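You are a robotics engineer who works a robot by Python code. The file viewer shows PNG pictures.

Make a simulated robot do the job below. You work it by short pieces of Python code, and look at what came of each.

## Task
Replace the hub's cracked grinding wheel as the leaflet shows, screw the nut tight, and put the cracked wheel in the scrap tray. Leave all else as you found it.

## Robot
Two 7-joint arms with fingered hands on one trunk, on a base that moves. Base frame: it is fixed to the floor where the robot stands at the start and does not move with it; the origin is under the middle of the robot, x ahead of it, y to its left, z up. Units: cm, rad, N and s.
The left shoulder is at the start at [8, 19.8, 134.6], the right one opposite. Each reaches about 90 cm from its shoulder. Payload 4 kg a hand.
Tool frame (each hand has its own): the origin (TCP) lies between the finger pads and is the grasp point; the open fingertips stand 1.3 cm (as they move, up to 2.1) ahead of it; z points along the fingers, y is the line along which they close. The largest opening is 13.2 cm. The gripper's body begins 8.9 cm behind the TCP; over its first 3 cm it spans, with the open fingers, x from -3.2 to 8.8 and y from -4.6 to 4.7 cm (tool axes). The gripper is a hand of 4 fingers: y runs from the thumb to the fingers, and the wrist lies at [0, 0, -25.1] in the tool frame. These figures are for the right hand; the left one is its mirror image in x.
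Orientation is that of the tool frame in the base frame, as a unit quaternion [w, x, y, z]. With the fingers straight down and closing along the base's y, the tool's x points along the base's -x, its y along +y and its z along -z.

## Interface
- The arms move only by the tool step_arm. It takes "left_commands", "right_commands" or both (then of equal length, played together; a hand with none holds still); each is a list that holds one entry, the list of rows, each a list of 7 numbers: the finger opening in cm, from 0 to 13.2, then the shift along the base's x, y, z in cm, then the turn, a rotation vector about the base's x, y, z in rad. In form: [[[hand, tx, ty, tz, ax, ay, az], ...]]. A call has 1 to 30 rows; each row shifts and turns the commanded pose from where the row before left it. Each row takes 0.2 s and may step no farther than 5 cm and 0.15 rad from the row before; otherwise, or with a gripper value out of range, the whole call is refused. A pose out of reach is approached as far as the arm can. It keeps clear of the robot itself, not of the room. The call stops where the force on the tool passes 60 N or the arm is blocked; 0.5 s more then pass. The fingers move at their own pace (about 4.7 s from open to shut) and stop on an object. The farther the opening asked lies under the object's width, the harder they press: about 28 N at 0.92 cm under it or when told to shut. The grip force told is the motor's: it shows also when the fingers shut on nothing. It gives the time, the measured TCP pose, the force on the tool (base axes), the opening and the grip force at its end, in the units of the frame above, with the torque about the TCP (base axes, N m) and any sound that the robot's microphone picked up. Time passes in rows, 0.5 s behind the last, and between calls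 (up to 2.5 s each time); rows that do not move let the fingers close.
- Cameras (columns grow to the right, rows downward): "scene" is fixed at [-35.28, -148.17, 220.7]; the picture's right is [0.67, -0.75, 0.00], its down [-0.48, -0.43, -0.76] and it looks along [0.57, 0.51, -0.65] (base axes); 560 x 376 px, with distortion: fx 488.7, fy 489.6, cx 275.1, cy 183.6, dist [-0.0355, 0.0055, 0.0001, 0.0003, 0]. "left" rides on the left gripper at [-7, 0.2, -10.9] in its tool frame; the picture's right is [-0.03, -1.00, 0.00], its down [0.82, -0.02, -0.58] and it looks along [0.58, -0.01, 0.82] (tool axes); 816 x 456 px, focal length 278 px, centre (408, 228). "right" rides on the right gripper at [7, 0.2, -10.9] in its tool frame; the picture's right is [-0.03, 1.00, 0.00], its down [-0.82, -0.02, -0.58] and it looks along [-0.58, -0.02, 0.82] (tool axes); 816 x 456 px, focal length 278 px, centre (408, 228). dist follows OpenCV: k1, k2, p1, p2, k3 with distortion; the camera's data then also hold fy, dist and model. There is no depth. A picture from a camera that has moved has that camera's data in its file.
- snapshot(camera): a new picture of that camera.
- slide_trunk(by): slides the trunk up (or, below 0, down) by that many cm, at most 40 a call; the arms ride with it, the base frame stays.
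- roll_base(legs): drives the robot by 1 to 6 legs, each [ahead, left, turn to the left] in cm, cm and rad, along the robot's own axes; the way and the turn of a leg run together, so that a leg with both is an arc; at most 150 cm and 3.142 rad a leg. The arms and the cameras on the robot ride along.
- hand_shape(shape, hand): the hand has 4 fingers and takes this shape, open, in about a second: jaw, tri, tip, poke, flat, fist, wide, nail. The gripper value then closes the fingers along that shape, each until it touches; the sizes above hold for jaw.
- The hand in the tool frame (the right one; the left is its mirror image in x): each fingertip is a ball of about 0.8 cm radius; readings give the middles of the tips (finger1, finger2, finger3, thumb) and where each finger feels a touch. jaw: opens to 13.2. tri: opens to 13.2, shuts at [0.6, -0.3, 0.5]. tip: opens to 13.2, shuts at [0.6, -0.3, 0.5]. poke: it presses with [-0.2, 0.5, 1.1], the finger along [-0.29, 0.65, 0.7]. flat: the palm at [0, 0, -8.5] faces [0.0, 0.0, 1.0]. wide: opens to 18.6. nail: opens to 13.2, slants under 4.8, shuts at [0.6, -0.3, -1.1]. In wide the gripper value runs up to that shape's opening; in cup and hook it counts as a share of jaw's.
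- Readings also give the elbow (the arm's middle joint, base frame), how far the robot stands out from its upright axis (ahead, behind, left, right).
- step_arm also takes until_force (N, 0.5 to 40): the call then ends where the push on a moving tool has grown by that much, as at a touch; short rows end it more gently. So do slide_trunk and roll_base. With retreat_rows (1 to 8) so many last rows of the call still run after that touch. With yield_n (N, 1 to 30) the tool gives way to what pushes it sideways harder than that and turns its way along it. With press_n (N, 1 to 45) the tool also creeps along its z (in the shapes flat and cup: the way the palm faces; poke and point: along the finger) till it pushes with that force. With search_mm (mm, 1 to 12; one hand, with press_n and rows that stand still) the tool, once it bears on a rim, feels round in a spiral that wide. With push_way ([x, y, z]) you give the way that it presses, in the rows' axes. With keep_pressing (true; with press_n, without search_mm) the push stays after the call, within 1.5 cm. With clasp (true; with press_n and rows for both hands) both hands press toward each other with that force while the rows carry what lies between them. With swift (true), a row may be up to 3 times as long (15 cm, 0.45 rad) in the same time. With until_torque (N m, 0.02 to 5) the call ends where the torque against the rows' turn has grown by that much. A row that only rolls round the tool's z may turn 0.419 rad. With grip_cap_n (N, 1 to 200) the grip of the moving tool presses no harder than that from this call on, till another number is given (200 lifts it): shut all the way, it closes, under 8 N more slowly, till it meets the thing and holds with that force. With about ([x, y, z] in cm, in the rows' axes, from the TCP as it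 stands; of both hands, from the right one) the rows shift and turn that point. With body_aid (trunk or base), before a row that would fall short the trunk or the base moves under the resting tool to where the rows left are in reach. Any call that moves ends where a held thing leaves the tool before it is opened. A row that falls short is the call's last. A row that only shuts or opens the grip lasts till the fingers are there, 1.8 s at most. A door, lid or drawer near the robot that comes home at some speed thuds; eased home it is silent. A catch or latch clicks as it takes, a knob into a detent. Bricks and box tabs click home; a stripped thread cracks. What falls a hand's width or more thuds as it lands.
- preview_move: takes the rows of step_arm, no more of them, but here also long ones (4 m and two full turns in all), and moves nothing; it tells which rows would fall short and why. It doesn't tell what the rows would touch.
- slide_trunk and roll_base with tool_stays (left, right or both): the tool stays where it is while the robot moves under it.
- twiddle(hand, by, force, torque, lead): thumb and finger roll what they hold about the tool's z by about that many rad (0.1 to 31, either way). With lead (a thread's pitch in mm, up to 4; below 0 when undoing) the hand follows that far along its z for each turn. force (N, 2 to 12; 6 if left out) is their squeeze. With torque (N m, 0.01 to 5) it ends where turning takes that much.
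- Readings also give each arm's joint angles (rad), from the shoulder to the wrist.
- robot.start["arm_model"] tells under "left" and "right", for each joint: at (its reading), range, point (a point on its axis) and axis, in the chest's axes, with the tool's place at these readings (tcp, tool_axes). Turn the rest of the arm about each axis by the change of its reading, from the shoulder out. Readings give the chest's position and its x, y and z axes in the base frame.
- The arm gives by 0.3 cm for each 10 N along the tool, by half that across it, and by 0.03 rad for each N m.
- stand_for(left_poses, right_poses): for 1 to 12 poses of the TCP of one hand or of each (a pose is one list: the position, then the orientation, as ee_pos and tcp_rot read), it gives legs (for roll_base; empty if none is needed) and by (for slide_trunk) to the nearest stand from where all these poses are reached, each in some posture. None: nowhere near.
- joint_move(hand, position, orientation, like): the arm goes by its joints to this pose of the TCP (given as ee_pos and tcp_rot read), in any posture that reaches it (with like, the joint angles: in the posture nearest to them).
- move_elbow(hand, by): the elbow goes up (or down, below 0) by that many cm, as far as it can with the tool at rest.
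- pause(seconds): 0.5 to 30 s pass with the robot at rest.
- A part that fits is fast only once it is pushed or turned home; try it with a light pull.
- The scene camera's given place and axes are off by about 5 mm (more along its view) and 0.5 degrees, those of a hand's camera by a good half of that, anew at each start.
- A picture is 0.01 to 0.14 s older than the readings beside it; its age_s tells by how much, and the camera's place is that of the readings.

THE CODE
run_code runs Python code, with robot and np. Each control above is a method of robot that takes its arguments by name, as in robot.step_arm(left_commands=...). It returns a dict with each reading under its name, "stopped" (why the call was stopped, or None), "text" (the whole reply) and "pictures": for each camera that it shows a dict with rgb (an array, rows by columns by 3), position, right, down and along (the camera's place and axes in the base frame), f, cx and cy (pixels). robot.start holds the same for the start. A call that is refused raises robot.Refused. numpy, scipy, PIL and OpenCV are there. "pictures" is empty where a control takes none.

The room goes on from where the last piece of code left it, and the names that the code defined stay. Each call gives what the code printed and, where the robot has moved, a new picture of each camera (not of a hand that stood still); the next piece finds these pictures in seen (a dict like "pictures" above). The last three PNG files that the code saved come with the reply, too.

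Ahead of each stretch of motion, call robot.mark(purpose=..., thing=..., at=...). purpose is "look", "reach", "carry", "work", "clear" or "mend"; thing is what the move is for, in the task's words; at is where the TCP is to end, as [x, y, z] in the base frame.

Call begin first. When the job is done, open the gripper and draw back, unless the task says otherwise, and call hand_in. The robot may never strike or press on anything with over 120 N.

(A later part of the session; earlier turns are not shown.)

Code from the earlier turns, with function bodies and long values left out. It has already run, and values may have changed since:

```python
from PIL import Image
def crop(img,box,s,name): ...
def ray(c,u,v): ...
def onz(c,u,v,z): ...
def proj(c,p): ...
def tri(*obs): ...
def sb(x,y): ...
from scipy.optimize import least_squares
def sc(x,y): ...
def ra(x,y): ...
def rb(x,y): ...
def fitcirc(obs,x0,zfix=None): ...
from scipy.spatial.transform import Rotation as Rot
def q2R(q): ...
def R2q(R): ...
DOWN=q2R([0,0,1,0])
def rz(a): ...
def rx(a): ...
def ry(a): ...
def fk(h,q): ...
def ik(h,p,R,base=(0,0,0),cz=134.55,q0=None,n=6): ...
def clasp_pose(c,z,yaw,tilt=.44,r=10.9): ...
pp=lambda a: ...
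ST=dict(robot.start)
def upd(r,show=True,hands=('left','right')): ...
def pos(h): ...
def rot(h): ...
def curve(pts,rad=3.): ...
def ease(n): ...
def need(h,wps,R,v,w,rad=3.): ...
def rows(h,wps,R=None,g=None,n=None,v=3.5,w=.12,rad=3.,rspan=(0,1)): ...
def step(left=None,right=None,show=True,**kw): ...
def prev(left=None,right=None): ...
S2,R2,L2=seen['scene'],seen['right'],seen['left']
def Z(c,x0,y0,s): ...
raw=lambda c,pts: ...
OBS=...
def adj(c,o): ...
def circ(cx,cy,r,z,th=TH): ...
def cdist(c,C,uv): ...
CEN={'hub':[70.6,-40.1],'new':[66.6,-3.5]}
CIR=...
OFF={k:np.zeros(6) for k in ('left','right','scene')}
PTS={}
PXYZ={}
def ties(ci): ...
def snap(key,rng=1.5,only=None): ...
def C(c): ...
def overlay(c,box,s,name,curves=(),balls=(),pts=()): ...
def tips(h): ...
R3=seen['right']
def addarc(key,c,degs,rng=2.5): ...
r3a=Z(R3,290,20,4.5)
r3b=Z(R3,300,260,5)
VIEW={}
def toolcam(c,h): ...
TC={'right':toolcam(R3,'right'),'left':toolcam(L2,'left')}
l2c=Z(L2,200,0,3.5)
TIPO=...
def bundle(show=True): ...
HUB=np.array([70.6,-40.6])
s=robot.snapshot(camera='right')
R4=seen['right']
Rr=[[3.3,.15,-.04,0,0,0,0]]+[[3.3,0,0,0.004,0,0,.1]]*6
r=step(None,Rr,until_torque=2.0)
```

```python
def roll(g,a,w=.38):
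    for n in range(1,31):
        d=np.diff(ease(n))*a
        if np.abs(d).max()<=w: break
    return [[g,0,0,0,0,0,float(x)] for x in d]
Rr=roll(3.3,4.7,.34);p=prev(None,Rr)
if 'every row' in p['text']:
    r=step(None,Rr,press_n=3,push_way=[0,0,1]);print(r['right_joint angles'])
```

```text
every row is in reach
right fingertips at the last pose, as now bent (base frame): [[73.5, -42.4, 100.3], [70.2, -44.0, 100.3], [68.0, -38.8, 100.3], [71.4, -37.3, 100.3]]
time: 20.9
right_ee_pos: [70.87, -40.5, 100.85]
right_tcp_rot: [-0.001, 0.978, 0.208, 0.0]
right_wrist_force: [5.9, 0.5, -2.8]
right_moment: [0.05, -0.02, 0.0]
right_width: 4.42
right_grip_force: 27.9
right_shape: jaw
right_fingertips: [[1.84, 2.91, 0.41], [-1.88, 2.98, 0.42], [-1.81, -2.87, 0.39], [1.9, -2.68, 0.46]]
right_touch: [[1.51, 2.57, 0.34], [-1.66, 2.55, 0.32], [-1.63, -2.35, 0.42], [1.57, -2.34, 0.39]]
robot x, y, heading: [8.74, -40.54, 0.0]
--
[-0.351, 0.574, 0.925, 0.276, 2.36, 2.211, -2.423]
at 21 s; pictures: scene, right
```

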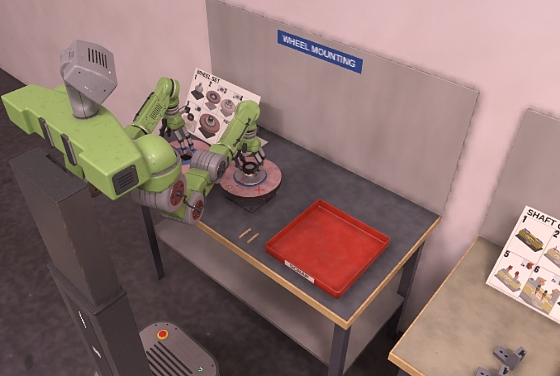

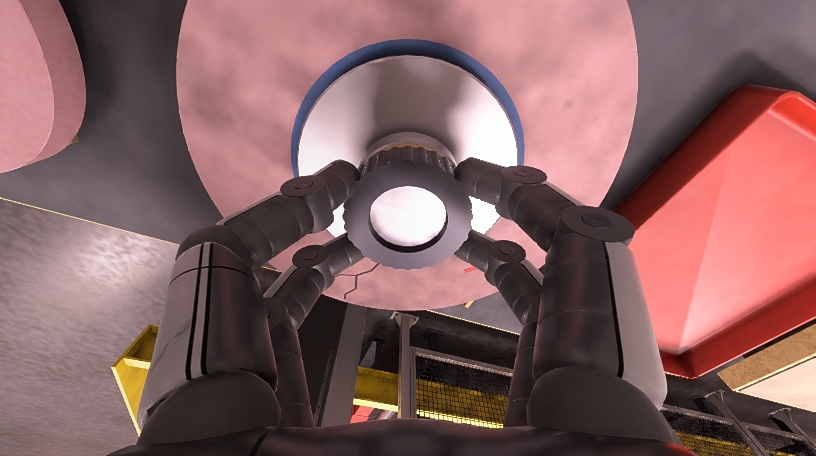

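```python
R5=seen['right'];R5['cam']='right'
def side(imgs,box,s,name):
    ims=[Image.fromarray(i).crop(box).resize((int((box[2]-box[0])*s),int((box[3]-box[1])*s)),Image.LANCZOS) for i in imgs]
    Image.fromarray(np.hstack([np.array(i) for i in ims])).save(name)
side([R4['rgb'],R5['rgb']],(335,120,485,280),5,'a.png')
print(R4['position'],R5['position'])
overlay(R5,(160,0,660,320),3,'b.png',[circ(*CEN['hub'],*CIR[k]) for k in ('wtop','blot','ftop','ntop','nhole')])
overlay(R4,(160,0,660,320),3,'c.png',[circ(*CEN['hub'],*CIR[k]) for k in ('wtop','blot','ftop','ntop','nhole')])
```

```text
[ 72.01 -33.63 111.62] [ 77.23 -37.74 111.79]
at 21 s; pictures: a.png, b.png, c.png
```

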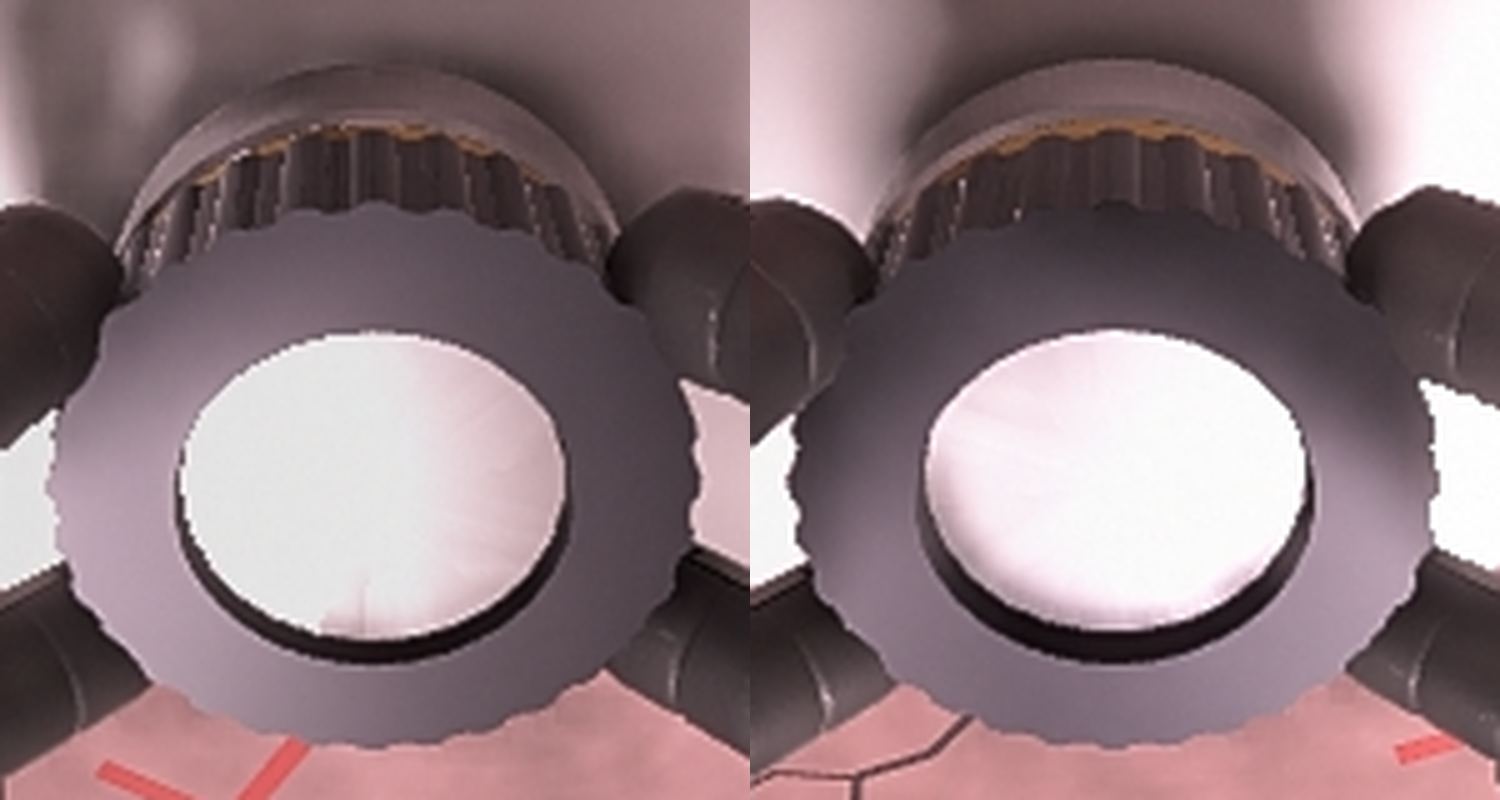

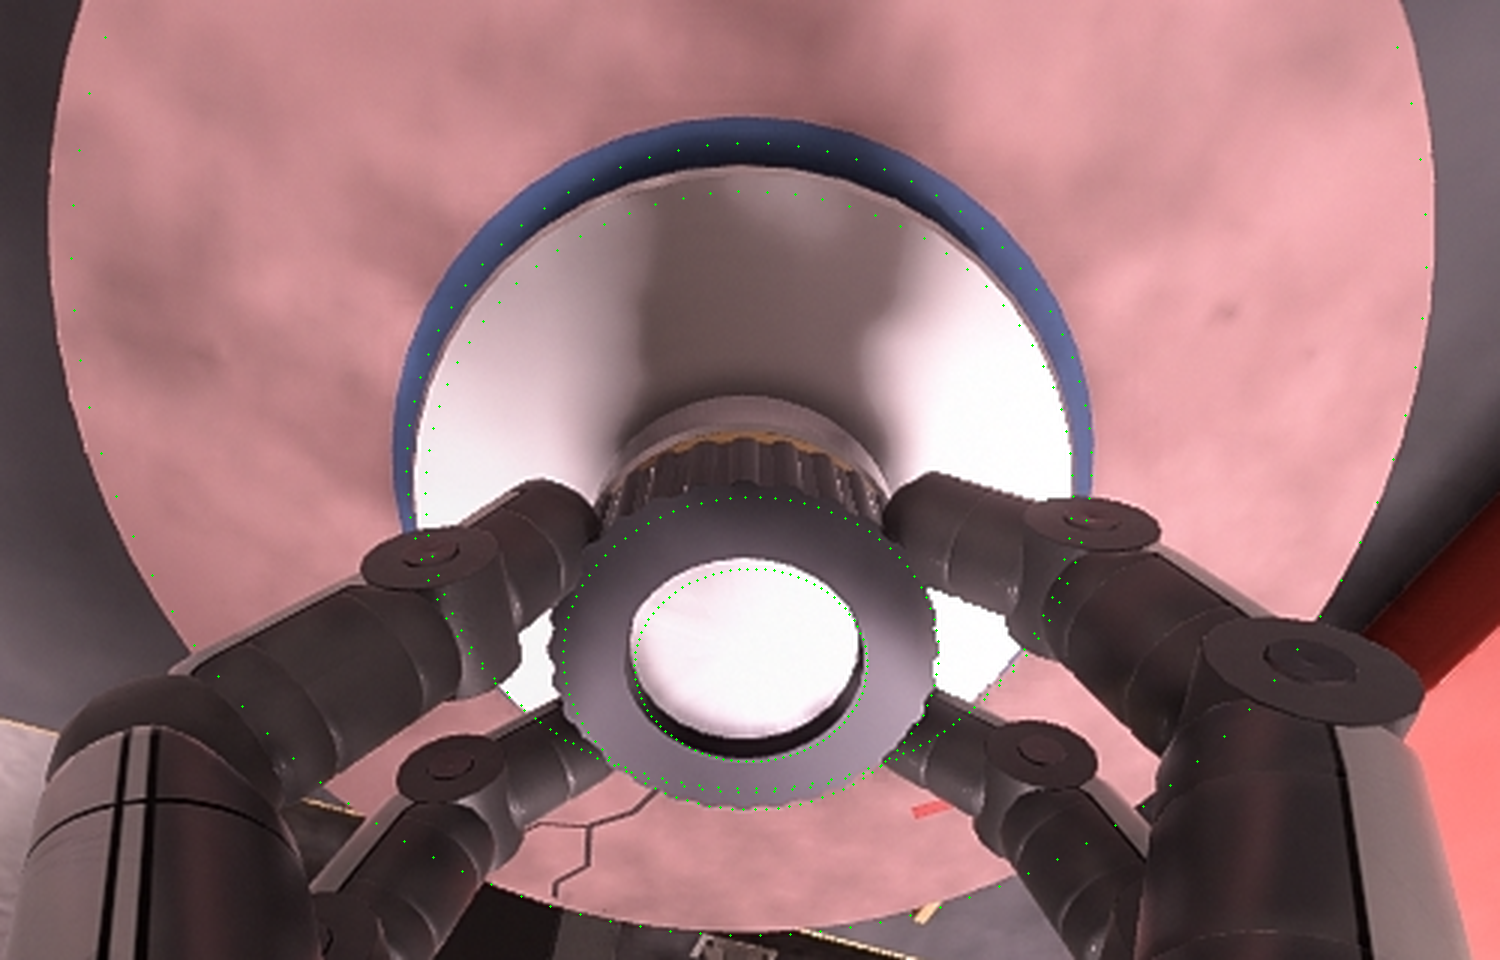

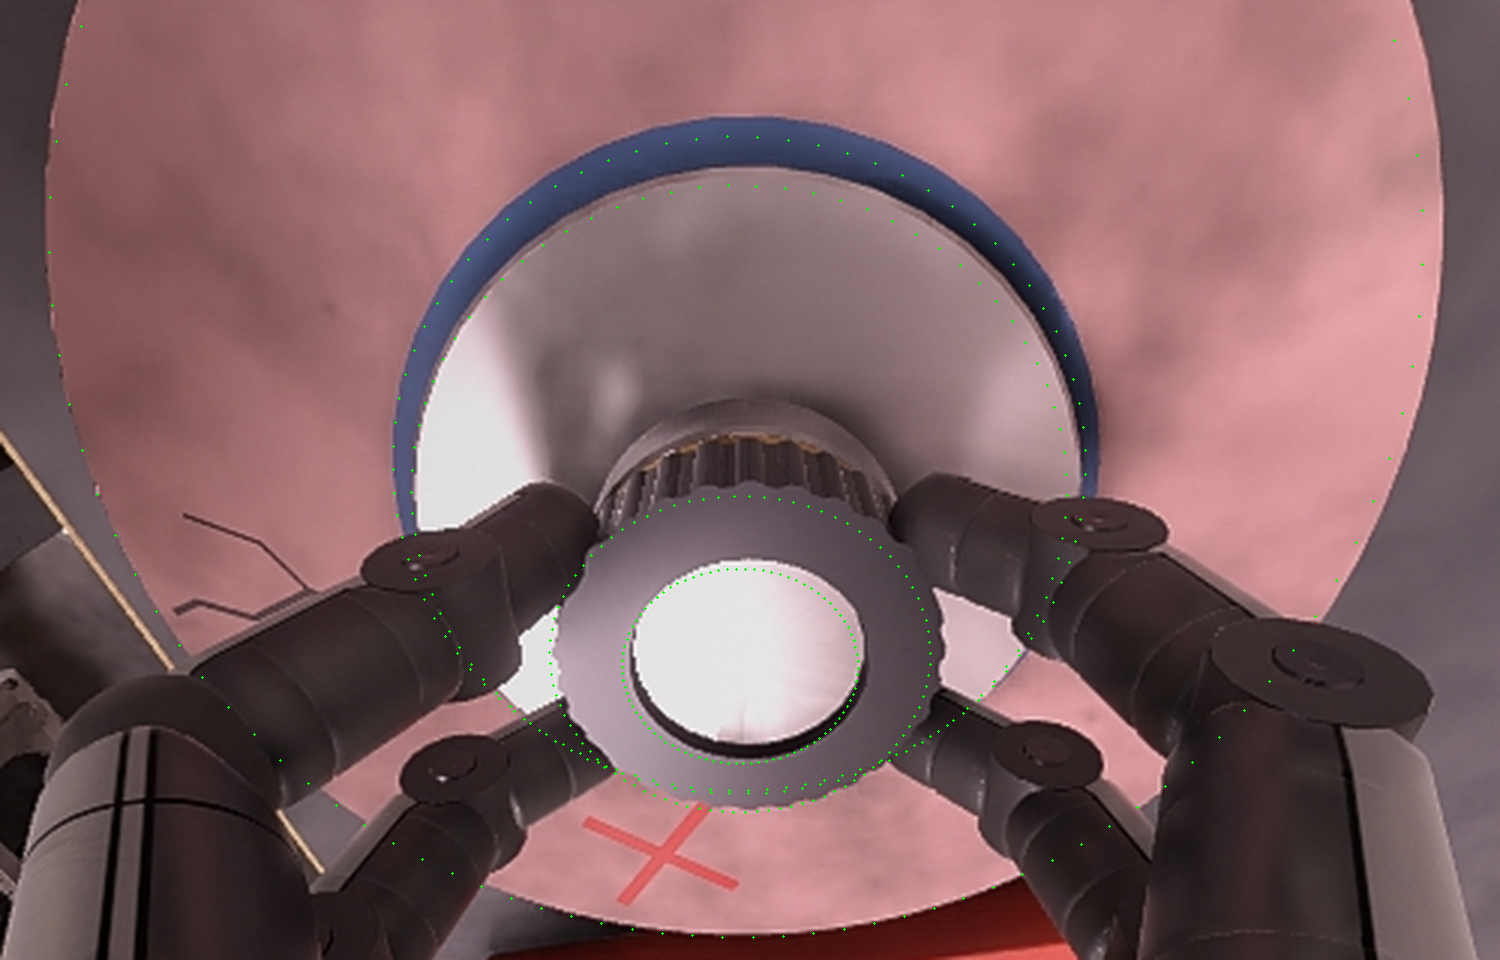

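```python
TURNED=5.3
def undo_stroke(a=5.1,dx=0):
    global TURNED
    back=roll(5.9,-a,.41);back[0][1]=dx
    r=step(None,[[5.9,0,0,0,0,0,0]]+back+[[3.7,0,0,0,0,0,0]],show=False)
    print('grip',r['stopped'],r['right_ee_pos'],r['right_wrist_force'],r['right_width'],r['right_grip_force'],r['right_joint angles'],r['time'])
    if r['stopped']: return r
    r=step(None,roll(3.7,a,.36),press_n=3,push_way=[0,0,1]);TURNED+=a
    print(r['right_joint angles'],TURNED);return r
r=undo_stroke(5.1,.08)
```

```text
grip None [70.82, -40.64, 100.96] [1.0, -0.5, -0.2] 4.2 17.6 [-0.351, 0.805, 0.124, 1.08, 2.005, 2.688, 2.327] 27.2
time: 31.2
right_ee_pos: [70.83, -40.52, 101.12]
right_tcp_rot: [0.0, 0.979, 0.206, -0.001]
right_wrist_force: [3.1, 0.9, -2.8]
right_moment: [0.03, 0.0, -0.05]
right_width: 4.24
right_grip_force: 16.4
right_shape: jaw
right_fingertips: [[1.83, 2.89, 0.5], [-1.84, 2.97, 0.59], [-1.83, -2.97, 0.44], [2.0, -2.82, 0.51]]
right_touch: [[1.57, 2.48, 0.44], [-1.65, 2.58, 0.48], [-1.58, -2.42, 0.51], [1.58, -2.28, 0.51]]
robot x, y, heading: [8.74, -40.54, 0.0]
--
[-0.351, 0.583, 0.888, 0.318, 2.337, 2.241, -2.44] 10.399999999999999
at 31 s; pictures: scene
```

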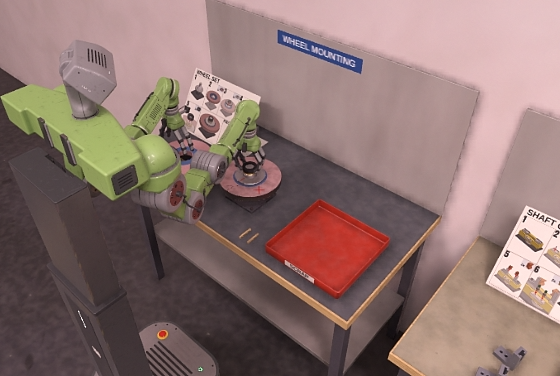

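```python
def pic(h):
    c=robot.snapshot(camera=h)['pictures'][h];c['cam']=h;return c
def undo_stroke(a=5.1,dz=-.1):
    global TURNED
    back=roll(5.9,-a,.41);back[0][3]=dz
    r=step(None,[[5.9,0,0,0,0,0,0]]+back+[[3.7,0,0,0,0,0,0]],show=False)
    print('grip',r['stopped'],r['right_ee_pos'],r['right_wrist_force'],r['right_width'],r['right_grip_force'],r['time'])
    if r['stopped']: return r
    r=step(None,roll(3.7,a,.36),press_n=3,push_way=[0,0,1]);TURNED+=a
    print(TURNED);return r
shots=[pic('right')]
for i in range(2):
    z0=pos('right')[2];r=undo_stroke(5.1,-.15 if i==0 else -.1);shots.append(pic('right'))
    if r['stopped'] or pos('right')[2]-z0>.35 or r['right_wrist_force'][2]>-1.8: break
side([s['rgb'] for s in shots],(335,120,485,280),3.5,'a.png')
```

```text
grip None [70.74, -40.54, 101.0] [0.8, -1.6, -2.2] 4.3 18.8 37.7
time: 41.8
right_ee_pos: [70.77, -40.65, 101.04]
right_tcp_rot: [-0.002, 0.979, 0.204, -0.001]
right_wrist_force: [1.9, -1.0, -5.5]
right_moment: [0.01, 0.05, -0.02]
right_width: 4.27
right_grip_force: 18.0
right_shape: jaw
right_fingertips: [[1.83, 2.89, 0.5], [-1.84, 2.97, 0.59], [-1.84, -2.77, 0.5], [1.86, -2.73, 0.41]]
right_touch: [[1.63, 2.51, 0.48], [-1.57, 2.4, 0.52], [-1.58, -2.48, 0.52], [1.6, -2.4, 0.5]]
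robot x, y, heading: [8.74, -40.54, 0.0]
--
15.499999999999998
grip None [70.64, -40.54, 101.13] [1.0, -1.2, 0.4] 4.21 16.8 47.7
time: 51.8
right_ee_pos: [70.99, -40.46, 101.27]
right_tcp_rot: [0.001, 0.979, 0.204, 0.001]
right_wrist_force: [3.3, -0.4, -3.0]
right_moment: [0.04, 0.01, -0.09]
right_width: 4.25
right_grip_force: 17.5
right_shape: jaw
right_fingertips: [[1.85, 2.83, 0.51], [-1.74, 2.94, 0.56], [-1.84, -2.97, 0.52], [1.81, -2.79, 0.5]]
right_touch: [[1.51, 2.48, 0.5], [-1.57, 2.44, 0.45], [-1.55, -2.46, 0.52], [1.59, -2.45, 0.49]]
robot x, y, heading: [8.74, -40.54, 0.0]
--
20.599999999999998
at 52 s; pictures: scene, a.png
```

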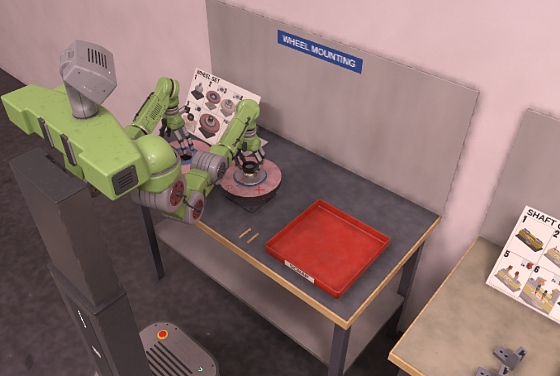

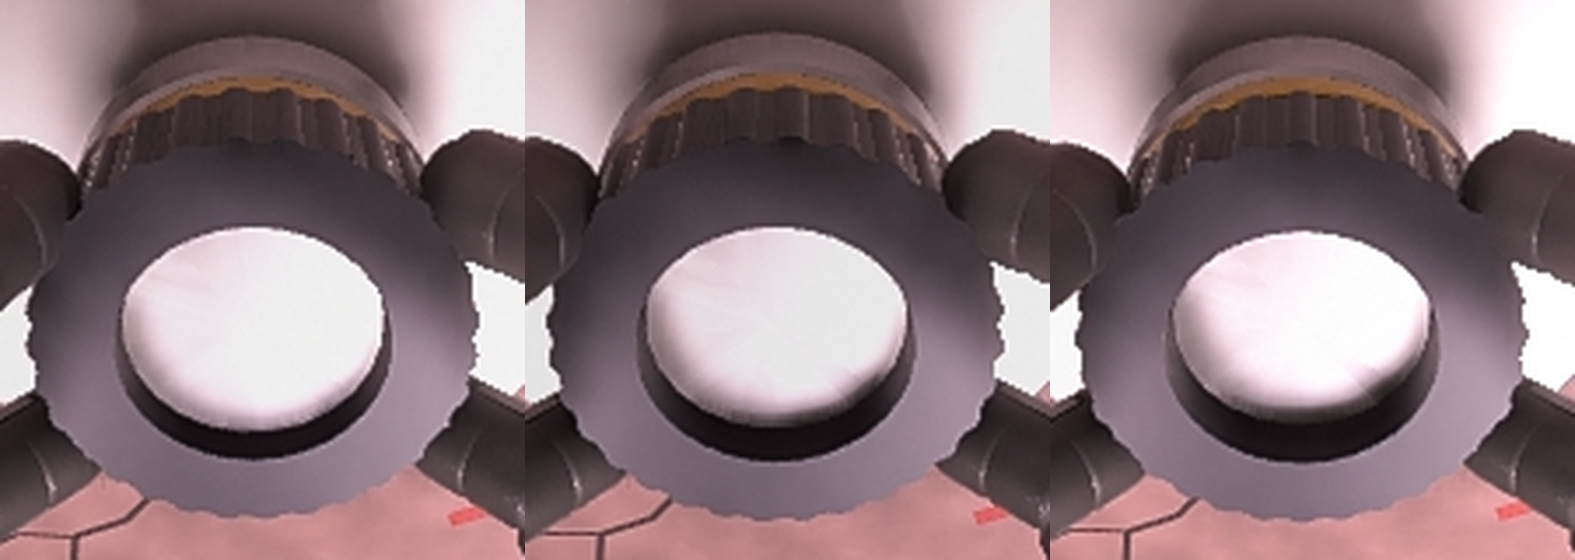

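```python
def undo_stroke(a=5.1,dz=-.1):
    global TURNED
    back=roll(5.9,-a,.41);back[0][3]=dz
    r=step(None,[[5.9,0,0,0,0,0,0]]+back+[[3.7,0,0,0,0,0,0]],show=False)
    print('grip',r['stopped'],r['right_ee_pos'],r['right_wrist_force'],r['right_width'],r['right_grip_force'],r['time'])
    if r['stopped']: return r
    r=step(None,roll(3.7,a,.36),press_n=5.5,push_way=[0,0,1],show=False);TURNED+=a
    print('turn',round(TURNED,1),r['stopped'],r['right_ee_pos'],r['right_wrist_force'],r['right_moment'],r['right_width'],[l for l in r['text'].split('\n') if 'sound' in l]);return r
shots=[]
for i in range(3):
    z0=pos('right')[2];r=undo_stroke(5.1,-.08 if i==0 else -.14);shots.append(pic('right'))
    if r['stopped'] or pos('right')[2]-z0>.45 or r['right_wrist_force'][2]>-3.5: break
side([s['rgb'] for s in shots],(335,120,485,280),3.5,'a.png')
```

```text
grip None [70.72, -40.53, 101.22] [-0.3, 0.0, -0.8] 4.24 19.0 57.7
turn 25.7 None [70.85, -40.61, 101.34] [3.8, -0.3, -5.7] [0.04, -0.01, -0.06] 4.21 []
grip None [70.74, -40.46, 101.36] [0.8, -0.2, -0.2] 4.35 20.9 67.4
turn 30.8 None [70.92, -40.41, 101.44] [3.8, 0.4, -4.9] [0.01, 0.0, -0.08] 4.34 []
grip None [70.88, -40.43, 101.5] [0.5, 1.2, -0.7] 4.23 17.2 77.4
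turn 35.9 None [70.78, -40.43, 103.0] [0.3, -0.2, -2.9] [-0.01, 0.0, -0.01] 4.06 []
at 81 s; pictures: scene, right, a.png
```

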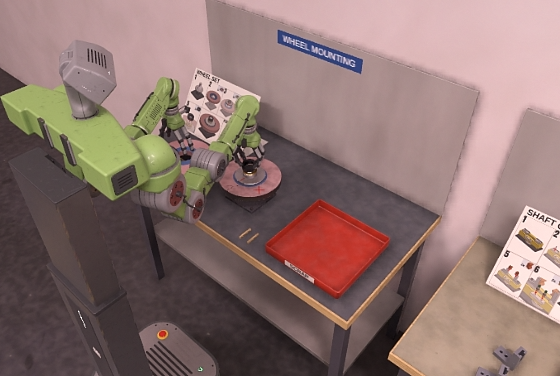

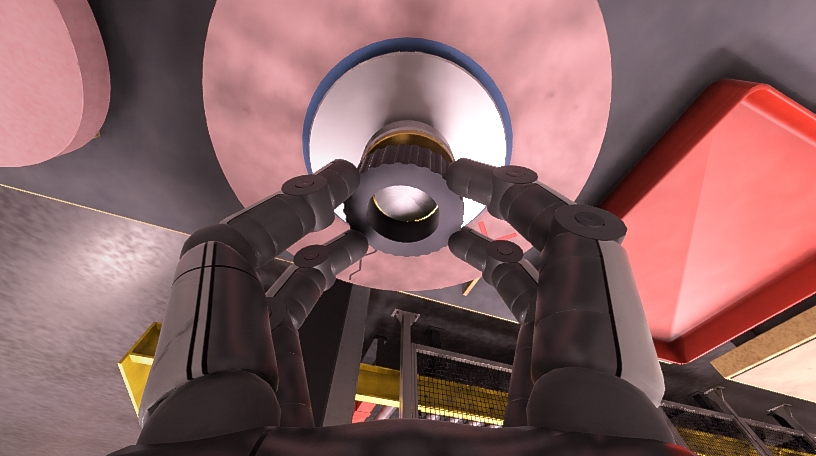

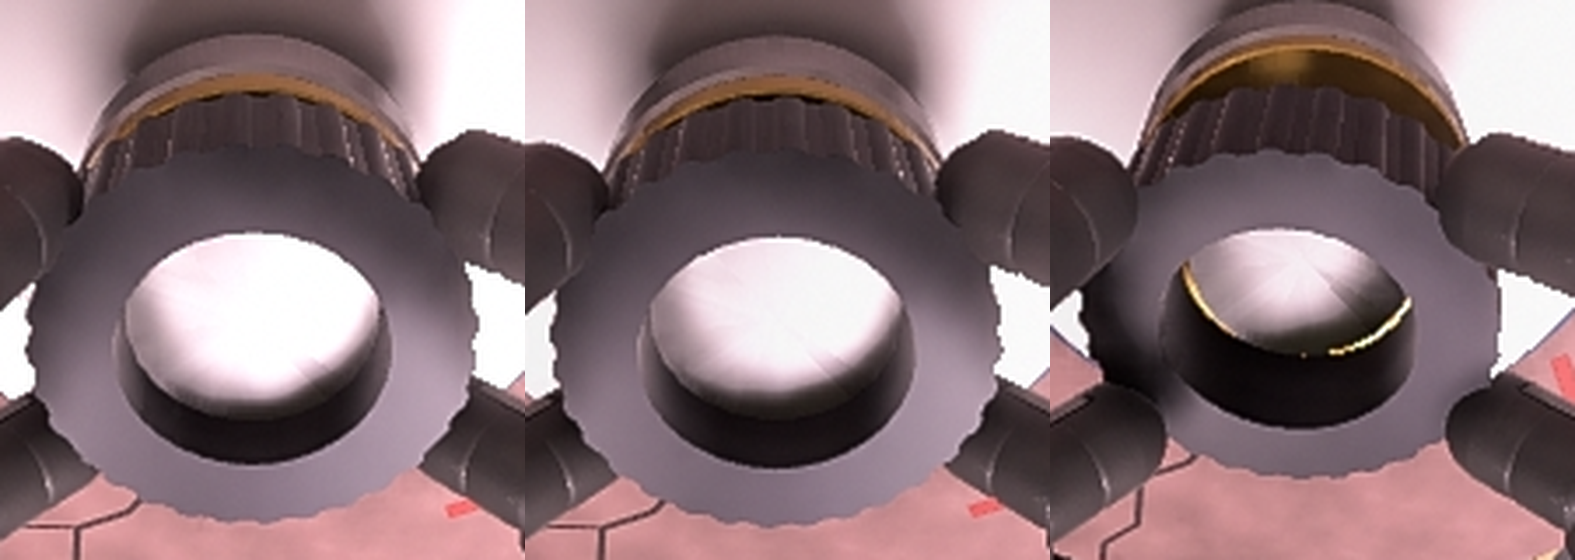

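```python
print(r['text'])
R6=seen['right'];R6['cam']='right'
crop(R6['rgb'],(320,110,490,280),7,'a.png')
crop(shots[1]['rgb'],(320,110,490,280),7,'b.png')
```

```text
time: 81.5
left_ee_pos: [60.03, -9.25, 102.9]
left_tcp_rot: [0.001, 0.001, 1.0, -0.001]
left_wrist_force: [-0.4, -0.1, -0.1]
left_moment: [0.0, 0.02, 0.02]
left_width: 13.19
left_grip_force: 0.0
left_shape: jaw
left_fingertips: [[-1.77, 7.39, 0.54], [1.85, 7.42, 0.41], [1.77, -7.35, 0.47], [-1.81, -7.44, 0.46]]
left_joint angles: [0.26, -0.155, 1.583, 0.539, 2.105, 2.571, -2.871]
left_elbow: [31.23, -16.94, 119.95]
right_ee_pos: [70.78, -40.43, 103.0]
right_tcp_rot: [0.0, 0.979, 0.205, 0.002]
right_wrist_force: [0.3, -0.2, -2.9]
right_moment: [-0.01, 0.0, -0.01]
right_width: 4.06
right_grip_force: 12.1
right_shape: jaw
right_fingertips: [[1.8, 2.53, 0.43], [-1.87, 2.96, 0.51], [-1.84, -2.85, 0.45], [1.88, -2.67, 0.55]]
right_touch: [[1.61, 2.13, 0.52], [-1.59, 2.39, 0.59], [-1.52, -2.75, 1.36], [1.56, -2.35, 0.72]]
right_joint angles: [-0.351, 0.597, 0.915, 0.318, 2.3, 2.302, -2.475]
right_elbow: [41.88, -51.2, 124.27]
right joints allow a turn about the tool's z of: [5.934, -0.524]
trunk travel left (down, up): [-76.3, 7.7]
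robot x, y, heading: [8.74, -40.54, 0.0]
stands out: [70.9, 27.5, 39.5, 28.4]
chest position: [9.39, -40.24, 135.36]
chest axes: [[1.0, -0.0012, -0.0032], [0.0012, 1.0, -0.0009], [0.0032, 0.0009, 1.0]]
at 81 s; pictures: a.png, b.png
```

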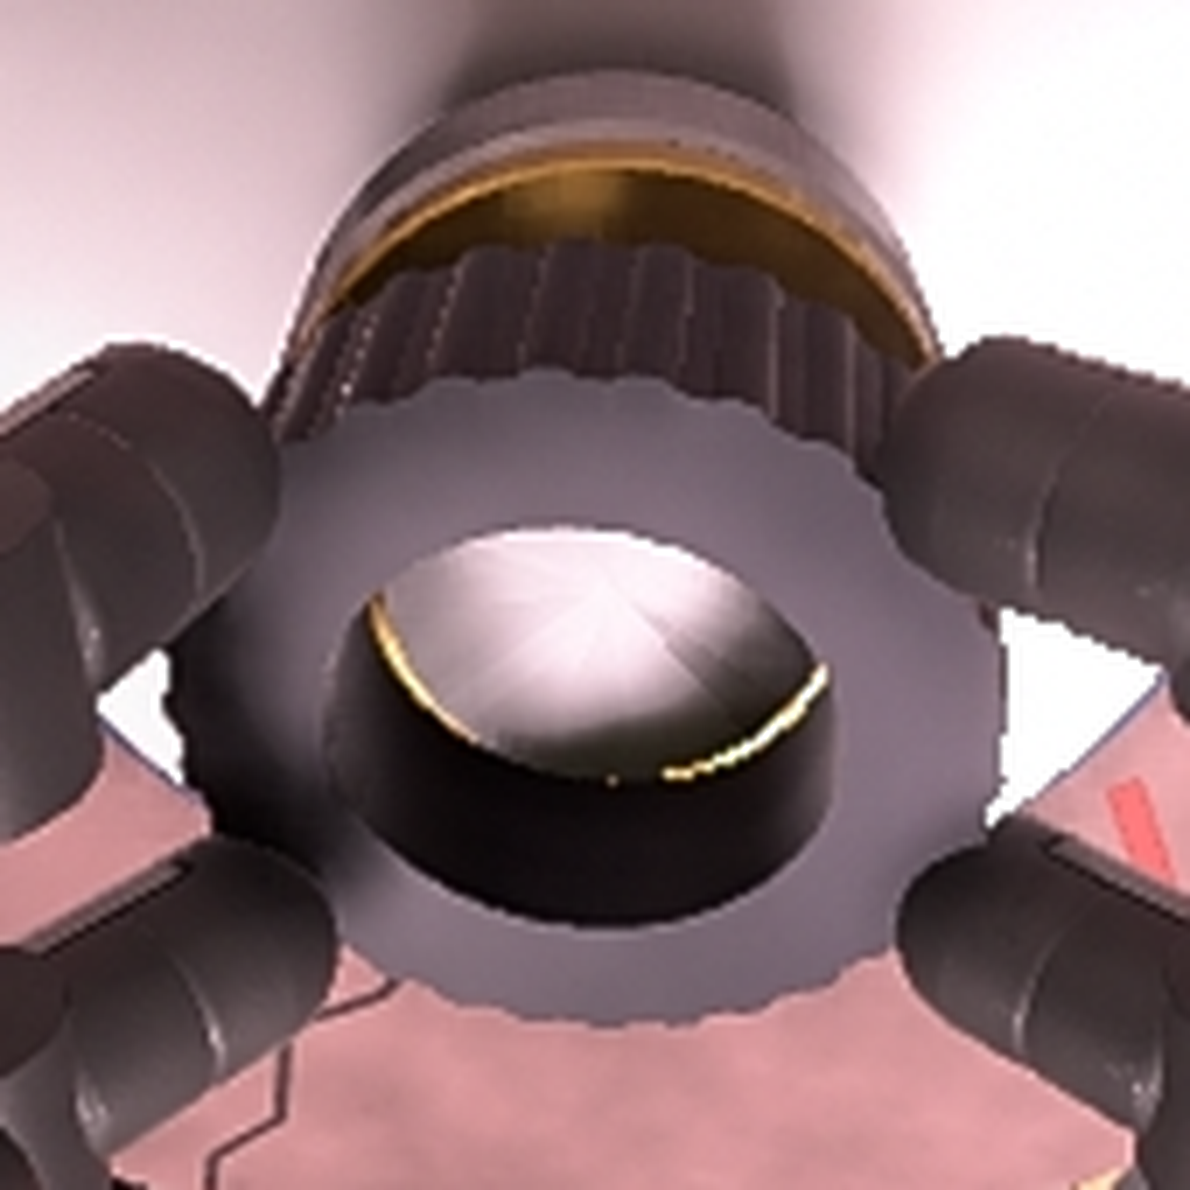

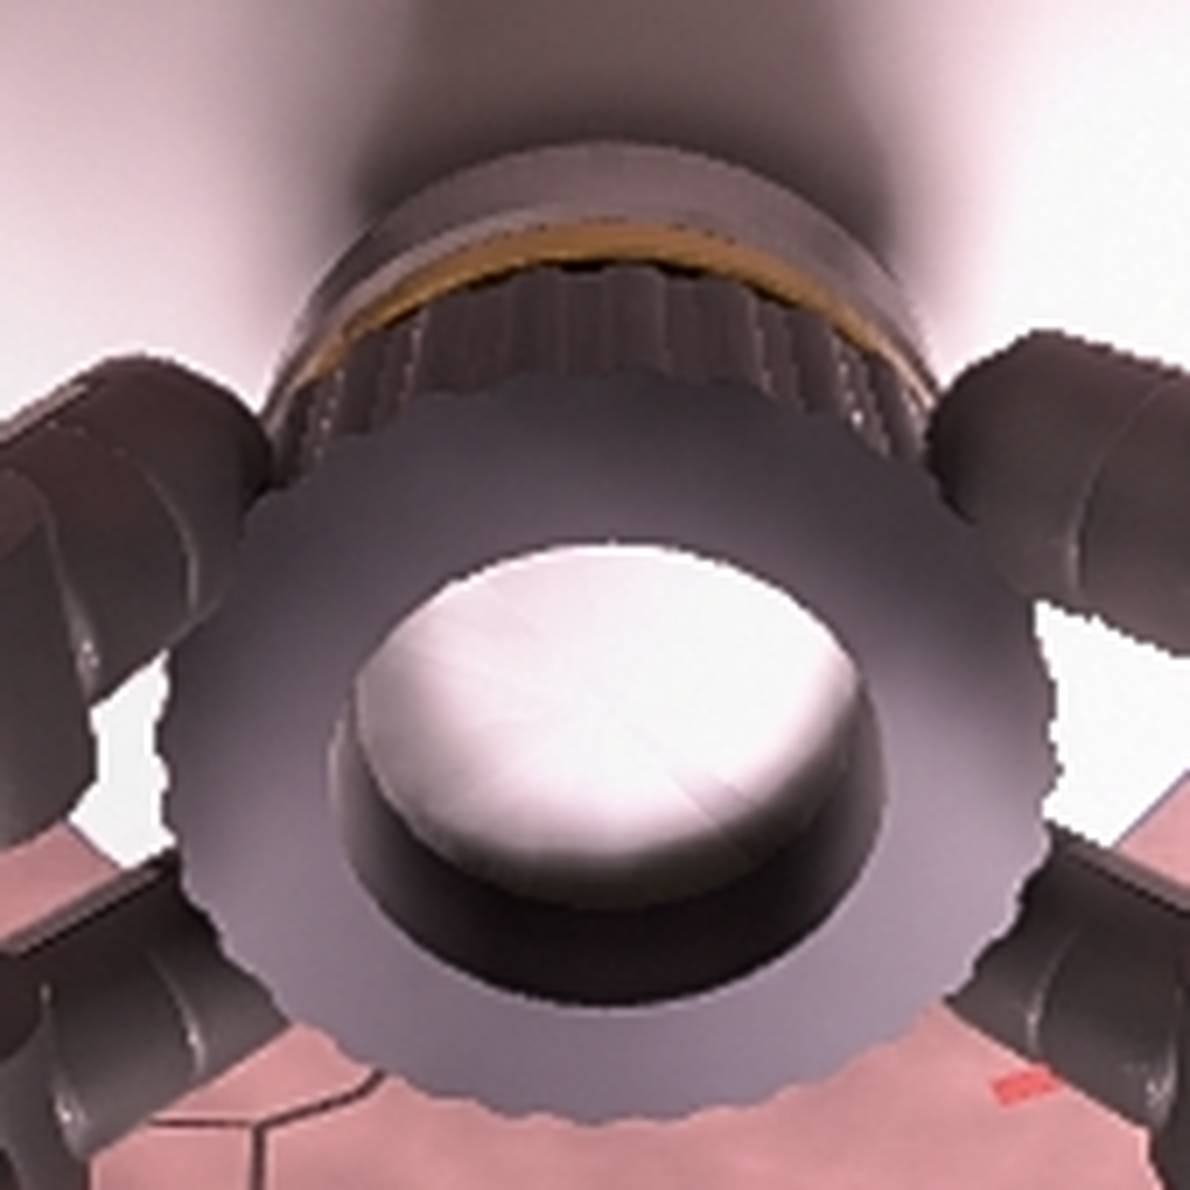

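```python
def fitpose(groups,p0,tilt=True,cam=None):
    # groups: (radius, height above p along axis, obs)
    def f(x):
        R=Rot.from_rotvec([x[3],x[4],0]) if tilt else Rot.identity();res=[]
        for rad,h,obs in groups:
            ids={}
            for c,u,v in obs: ids.setdefault(id(c),(c,[]))[1].append((u,v))
            for c,uv in ids.values(): res+=list(cdist(C(c),x[:3]+R.apply(circ(0,0,rad,h)),np.array(uv))[0])
        return np.array(res+list(x[3:]*.01))
    r=least_squares(f,list(p0)+[0,0],loss='soft_l1');return r.x.round(3),np.sqrt((r.fun**2).mean()).round(2)
r6=Z(R6,320,110,7);r5=Z(shots[1],320,110,7)
print(fitpose([(2.9,0,r6([(540,372),(400,400),(760,410),(167,690),(1006,700),(620,1027),(420,990),(830,990)])),(1.81,0,r6([(560,526),(325,715),(836,745),(610,929),(420,865),(780,862),(420,557),(750,590)]))],[70.8,-40.5,102]))
print(fitpose([(2.9,0,r5([(600,372),(158,740),(1058,740),(600,1122),(260,990),(950,990),(330,437),(860,435)])),(1.81,0,r5([(610,543),(328,770),(886,775),(605,1008),(400,925),(800,940),(450,582),(770,585)]))],[70.8,-40.5,102]))
for c in (R4,R5,R6):
    for k,dg in (('blot',None),('ftop',None),('wtop',None)):
        yaw=np.degrees(np.arctan2(*(c['position'][:2]-CEN['hub'])[::-1]))
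        dg=yaw+np.array([-75,-55,-35,-15,0,15,35,55,75]+([180,170,190] if k=='wtop' else []))
        # coarse snap on the blotter/flange needs a better start, so only the wheel rim is snapped here
        if k=='wtop': addarc(('hub',k),c,dg,8)
r4=Z(R4,160,0,3);r5b=Z(R5,160,0,3)
OBS[('hub','blot')]+=r4([(745,116),(560,165),(440,280),(392,440),(930,162),(1050,280),(1099,430)])+r5b([(745,116),(560,165),(440,285),(393,440),(930,165),(1050,290),(1093,440)])
OBS[('hub','ftop')]+=r4([(745,167),(560,222),(450,335),(415,480),(930,218),(1045,335),(1080,470)])+r5b([(745,166),(560,220),(450,335),(415,480),(930,222),(1040,345),(1072,470)])
for c in (R4,R5):
    for k in ('blot','ftop'): snap(('hub',k),1.5,only=c)
OBS[('hub','ntop')]+=Z(R4,335,120,5)([(375,204),(51,480),(697,480),(375,747)])
OBS[('hub','nhole')]+=Z(R4,335,120,5)([(375,331),(174,490),(574,490),(375,665)])
bundle()
```

```text
(array([ 7.04010e+01, -4.03670e+01,  1.02344e+02, -4.70000e-02,
       -1.51000e-01]), np.float64(0.57))
(array([ 7.08450e+01, -4.05140e+01,  1.01909e+02, -1.10000e-02,
       -4.00000e-03]), np.float64(0.39))
rms 1.03
{'hub': [70.83, -40.56], 'new': [66.64, -3.95]}
{'wtop': [12.52, 96.11], 'wbot': [12.56, 93.74], 'blot': [6.8, 96.16], 'ftop': [6.2, 96.91], 'btop': [2.79, 98.47], 'bbot': [2.77, 96.94], 'washb': [2.74, 98.77], 'nbot': [2.9, 99.32], 'ntop': [2.91, 100.97], 'nhole': [1.81, 100.96], 'ntop_': [12.53, 90.27], 'nbot_': [12.53, 87.79], 'nblot': [6.81, 90.29], 'nblin': [4.03, 90.3]}
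{'plateFLtop': [63.33, -33.07, 86.08], 'plateFLbot': [63.26, -33.04, 85.14], 'plateFRtop': [63.41, -48.01, 86.13], 'plateFRbot': [63.4, -48.01, 85.18], 'corner': [47.08, 23.61, 84.96], 'trayfar': [85.24, -97.85, 89.05], 'trayFL': [52.5, -65.57, 89.15], 'trayFR': [52.5, -98.19, 88.77]}
{'left': [-0.233, -0.037, -0.234, 0.003, 0.002, 0.002], 'right': [0.173, -0.074, 0.051, 0.002, 0.002, 0.005], 'scene': [0.037, -0.001, -0.013, -0.002, 0.003, -0.001]}
[[-0.022, 0.003, 0.003, 0.0, -0.0, 0.001], [0.034, 0.003, -0.021, -0.0, -0.001, 0.0], [-0.035, 0.001, 0.009, 0.001, -0.001, -0.002], [0.033, 0.009, -0.104, -0.0, 0.002, -0.0], [-0.048, -0.051, -0.034, 0.0, 0.001, 0.001], [0.034, -0.011, -0.044, 0.001, 0.0, 0.001], [-0.074, -0.047, 0.078, -0.001, -0.0, 0.0], [0.011, -0.039, 0.08, 0.001, -0.0, -0.0], [-0.012, -0.007, -0.077, 0.001, -0.0, -0.0]]
at 81 s; pictures: none, as the robot has not moved
```

```python
HUB=np.array([70.83,-40.54])
robot.mark(purpose='mend',thing='nut',at=[70.83,-40.54,101.35])
r=step(None,[[3.7,.1,-.08,-.2,0,0,0],[3.7,0,0,-.2,0,0,0],[3.7,0,0,-.2,0,0,0]],until_force=4)
r=step(None,[[5.7,0,0,0,0,0,0]]*2)
c=pic('right');crop(c['rgb'],(320,110,490,280),7,'a.png')
```

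```text
time: 82.8
right_ee_pos: [70.76, -40.49, 102.74]
right_tcp_rot: [0.0, 0.979, 0.204, 0.001]
right_wrist_force: [-0.4, 0.4, -2.4]
right_moment: [-0.03, -0.02, -0.01]
right_width: 4.05
right_grip_force: 11.6
right_shape: jaw
right_fingertips: [[1.8, 2.53, 0.43], [-1.75, 2.75, 0.46], [-1.84, -2.85, 0.45], [1.88, -2.67, 0.55]]
right_touch: [[1.61, 2.06, 0.47], [-1.65, 2.4, 0.56], [-1.52, -2.78, 1.46], [1.65, -2.42, 0.71]]
robot x, y, heading: [8.74, -40.54, 0.0]
stopped in row 3 (right hand): the force on the tool changed by as much as was asked; the commanded pose now lies on the row's line, as far along as the tool got
--
time: 84.8
right_ee_pos: [70.86, -40.57, 102.53]
right_tcp_rot: [0.0, 0.979, 0.204, 0.001]
right_wrist_force: [0.2, -0.1, 0.7]
right_mean force: [0.18, -0.05, -0.41]
right_moment: [0.0, 0.0, -0.01]
right_width: 5.72
right_grip_force: 0.0
right_shape: jaw
right_fingertips: [[1.75, 3.72, 0.55], [-1.81, 3.55, 0.61], [-1.76, -3.61, 0.53], [1.78, -3.67, 0.51]]
robot x, y, heading: [8.74, -40.54, 0.0]
--
at 85 s; pictures: scene, right, a.png
```

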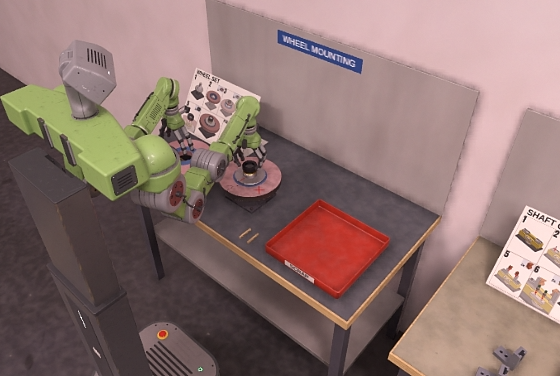

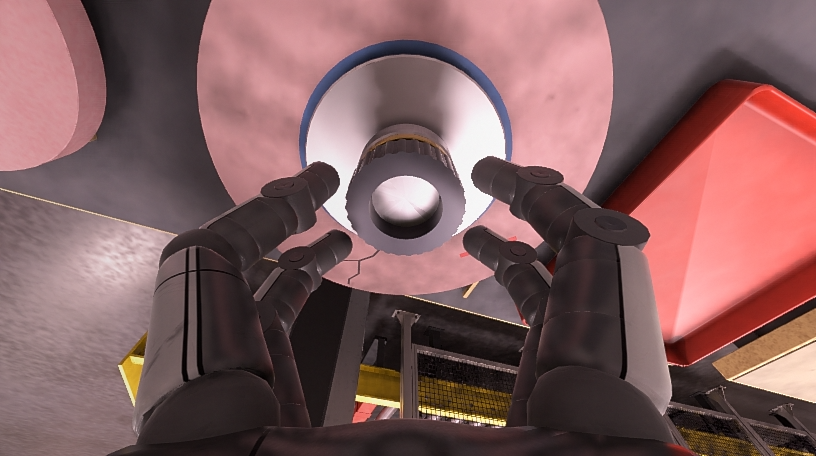

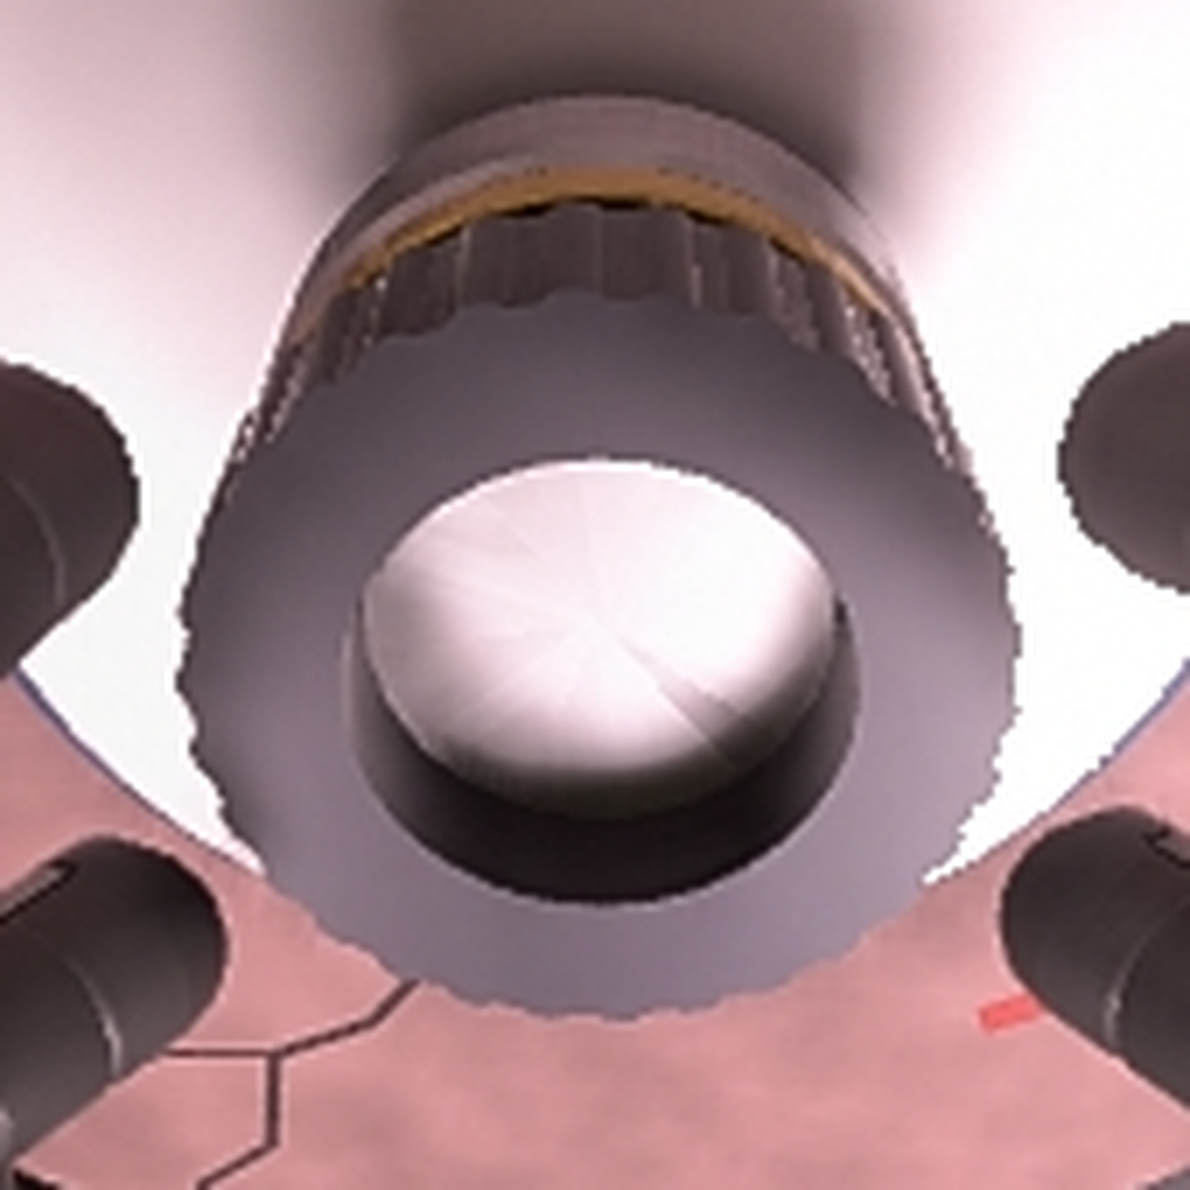

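```python
r7=Z(c,320,110,7)
print(fitpose([(2.9,0,r7([(590,293),(180,660),(1020,650),(600,1020),(300,910),(900,905)])),(1.81,0,r7([(600,457),(340,690),(864,680),(605,907),(410,845),(800,842)]))],[70.8,-40.5,102],False))
robot.mark(purpose='mend',thing='nut',at=[70.83,-40.54,101.3])
r=step(None,[[5.7,-.02,.02,-.4,0,0,0],[5.7,0,0,-.5,0,0,0],[5.7,0,0,-.33,0,0,0],[3.5,0,0,0,0,0,0]])
robot.mark(purpose='carry',thing='nut',at=[52.5,-45.5,86.5])
r=step(None,[[3.5,0,0,.3,0,0,.05]]*3+[[3.5,0,0,.5,0,0,0]]*3,until_force=9)
c=pic('right');crop(c['rgb'],(320,110,490,280),7,'a.png')
```

```text
(array([ 70.884, -40.674, 101.872,   0.   ,   0.   ]), np.float64(0.47))
time: 87.4
right_ee_pos: [70.85, -40.54, 101.43]
right_tcp_rot: [0.0, 0.979, 0.204, 0.001]
right_wrist_force: [-3.3, -1.1, 0.1]
right_moment: [-0.06, 0.02, 0.05]
right_width: 4.26
right_grip_force: 22.8
right_shape: jaw
right_fingertips: [[1.83, 2.8, 0.51], [-1.87, 2.83, 0.51], [-1.85, -2.98, 0.53], [1.85, -2.82, 0.54]]
right_touch: [[1.58, 2.41, 0.48], [-1.57, 2.42, 0.53], [-1.62, -2.53, 0.5], [1.68, -2.44, 0.49]]
robot x, y, heading: [8.74, -40.54, 0.0]
--
time: 89.2
right_ee_pos: [70.93, -40.57, 103.84]
right_tcp_rot: [0.0, 0.962, 0.274, 0.001]
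right_wrist_force: [0.6, -0.9, -2.4]
right_moment: [0.04, 0.01, 0.02]
right_width: 4.26
right_grip_force: 23.0
right_shape: jaw
right_fingertips: [[1.83, 2.8, 0.51], [-1.87, 2.83, 0.51], [-1.85, -2.98, 0.53], [1.85, -2.82, 0.54]]
right_touch: [[1.59, 2.37, 0.53], [-1.57, 2.49, 0.5], [-1.61, -2.55, 0.52], [1.68, -2.41, 0.5]]
robot x, y, heading: [8.74, -40.54, 0.0]
--
at 89 s; pictures: scene, right, a.png
```

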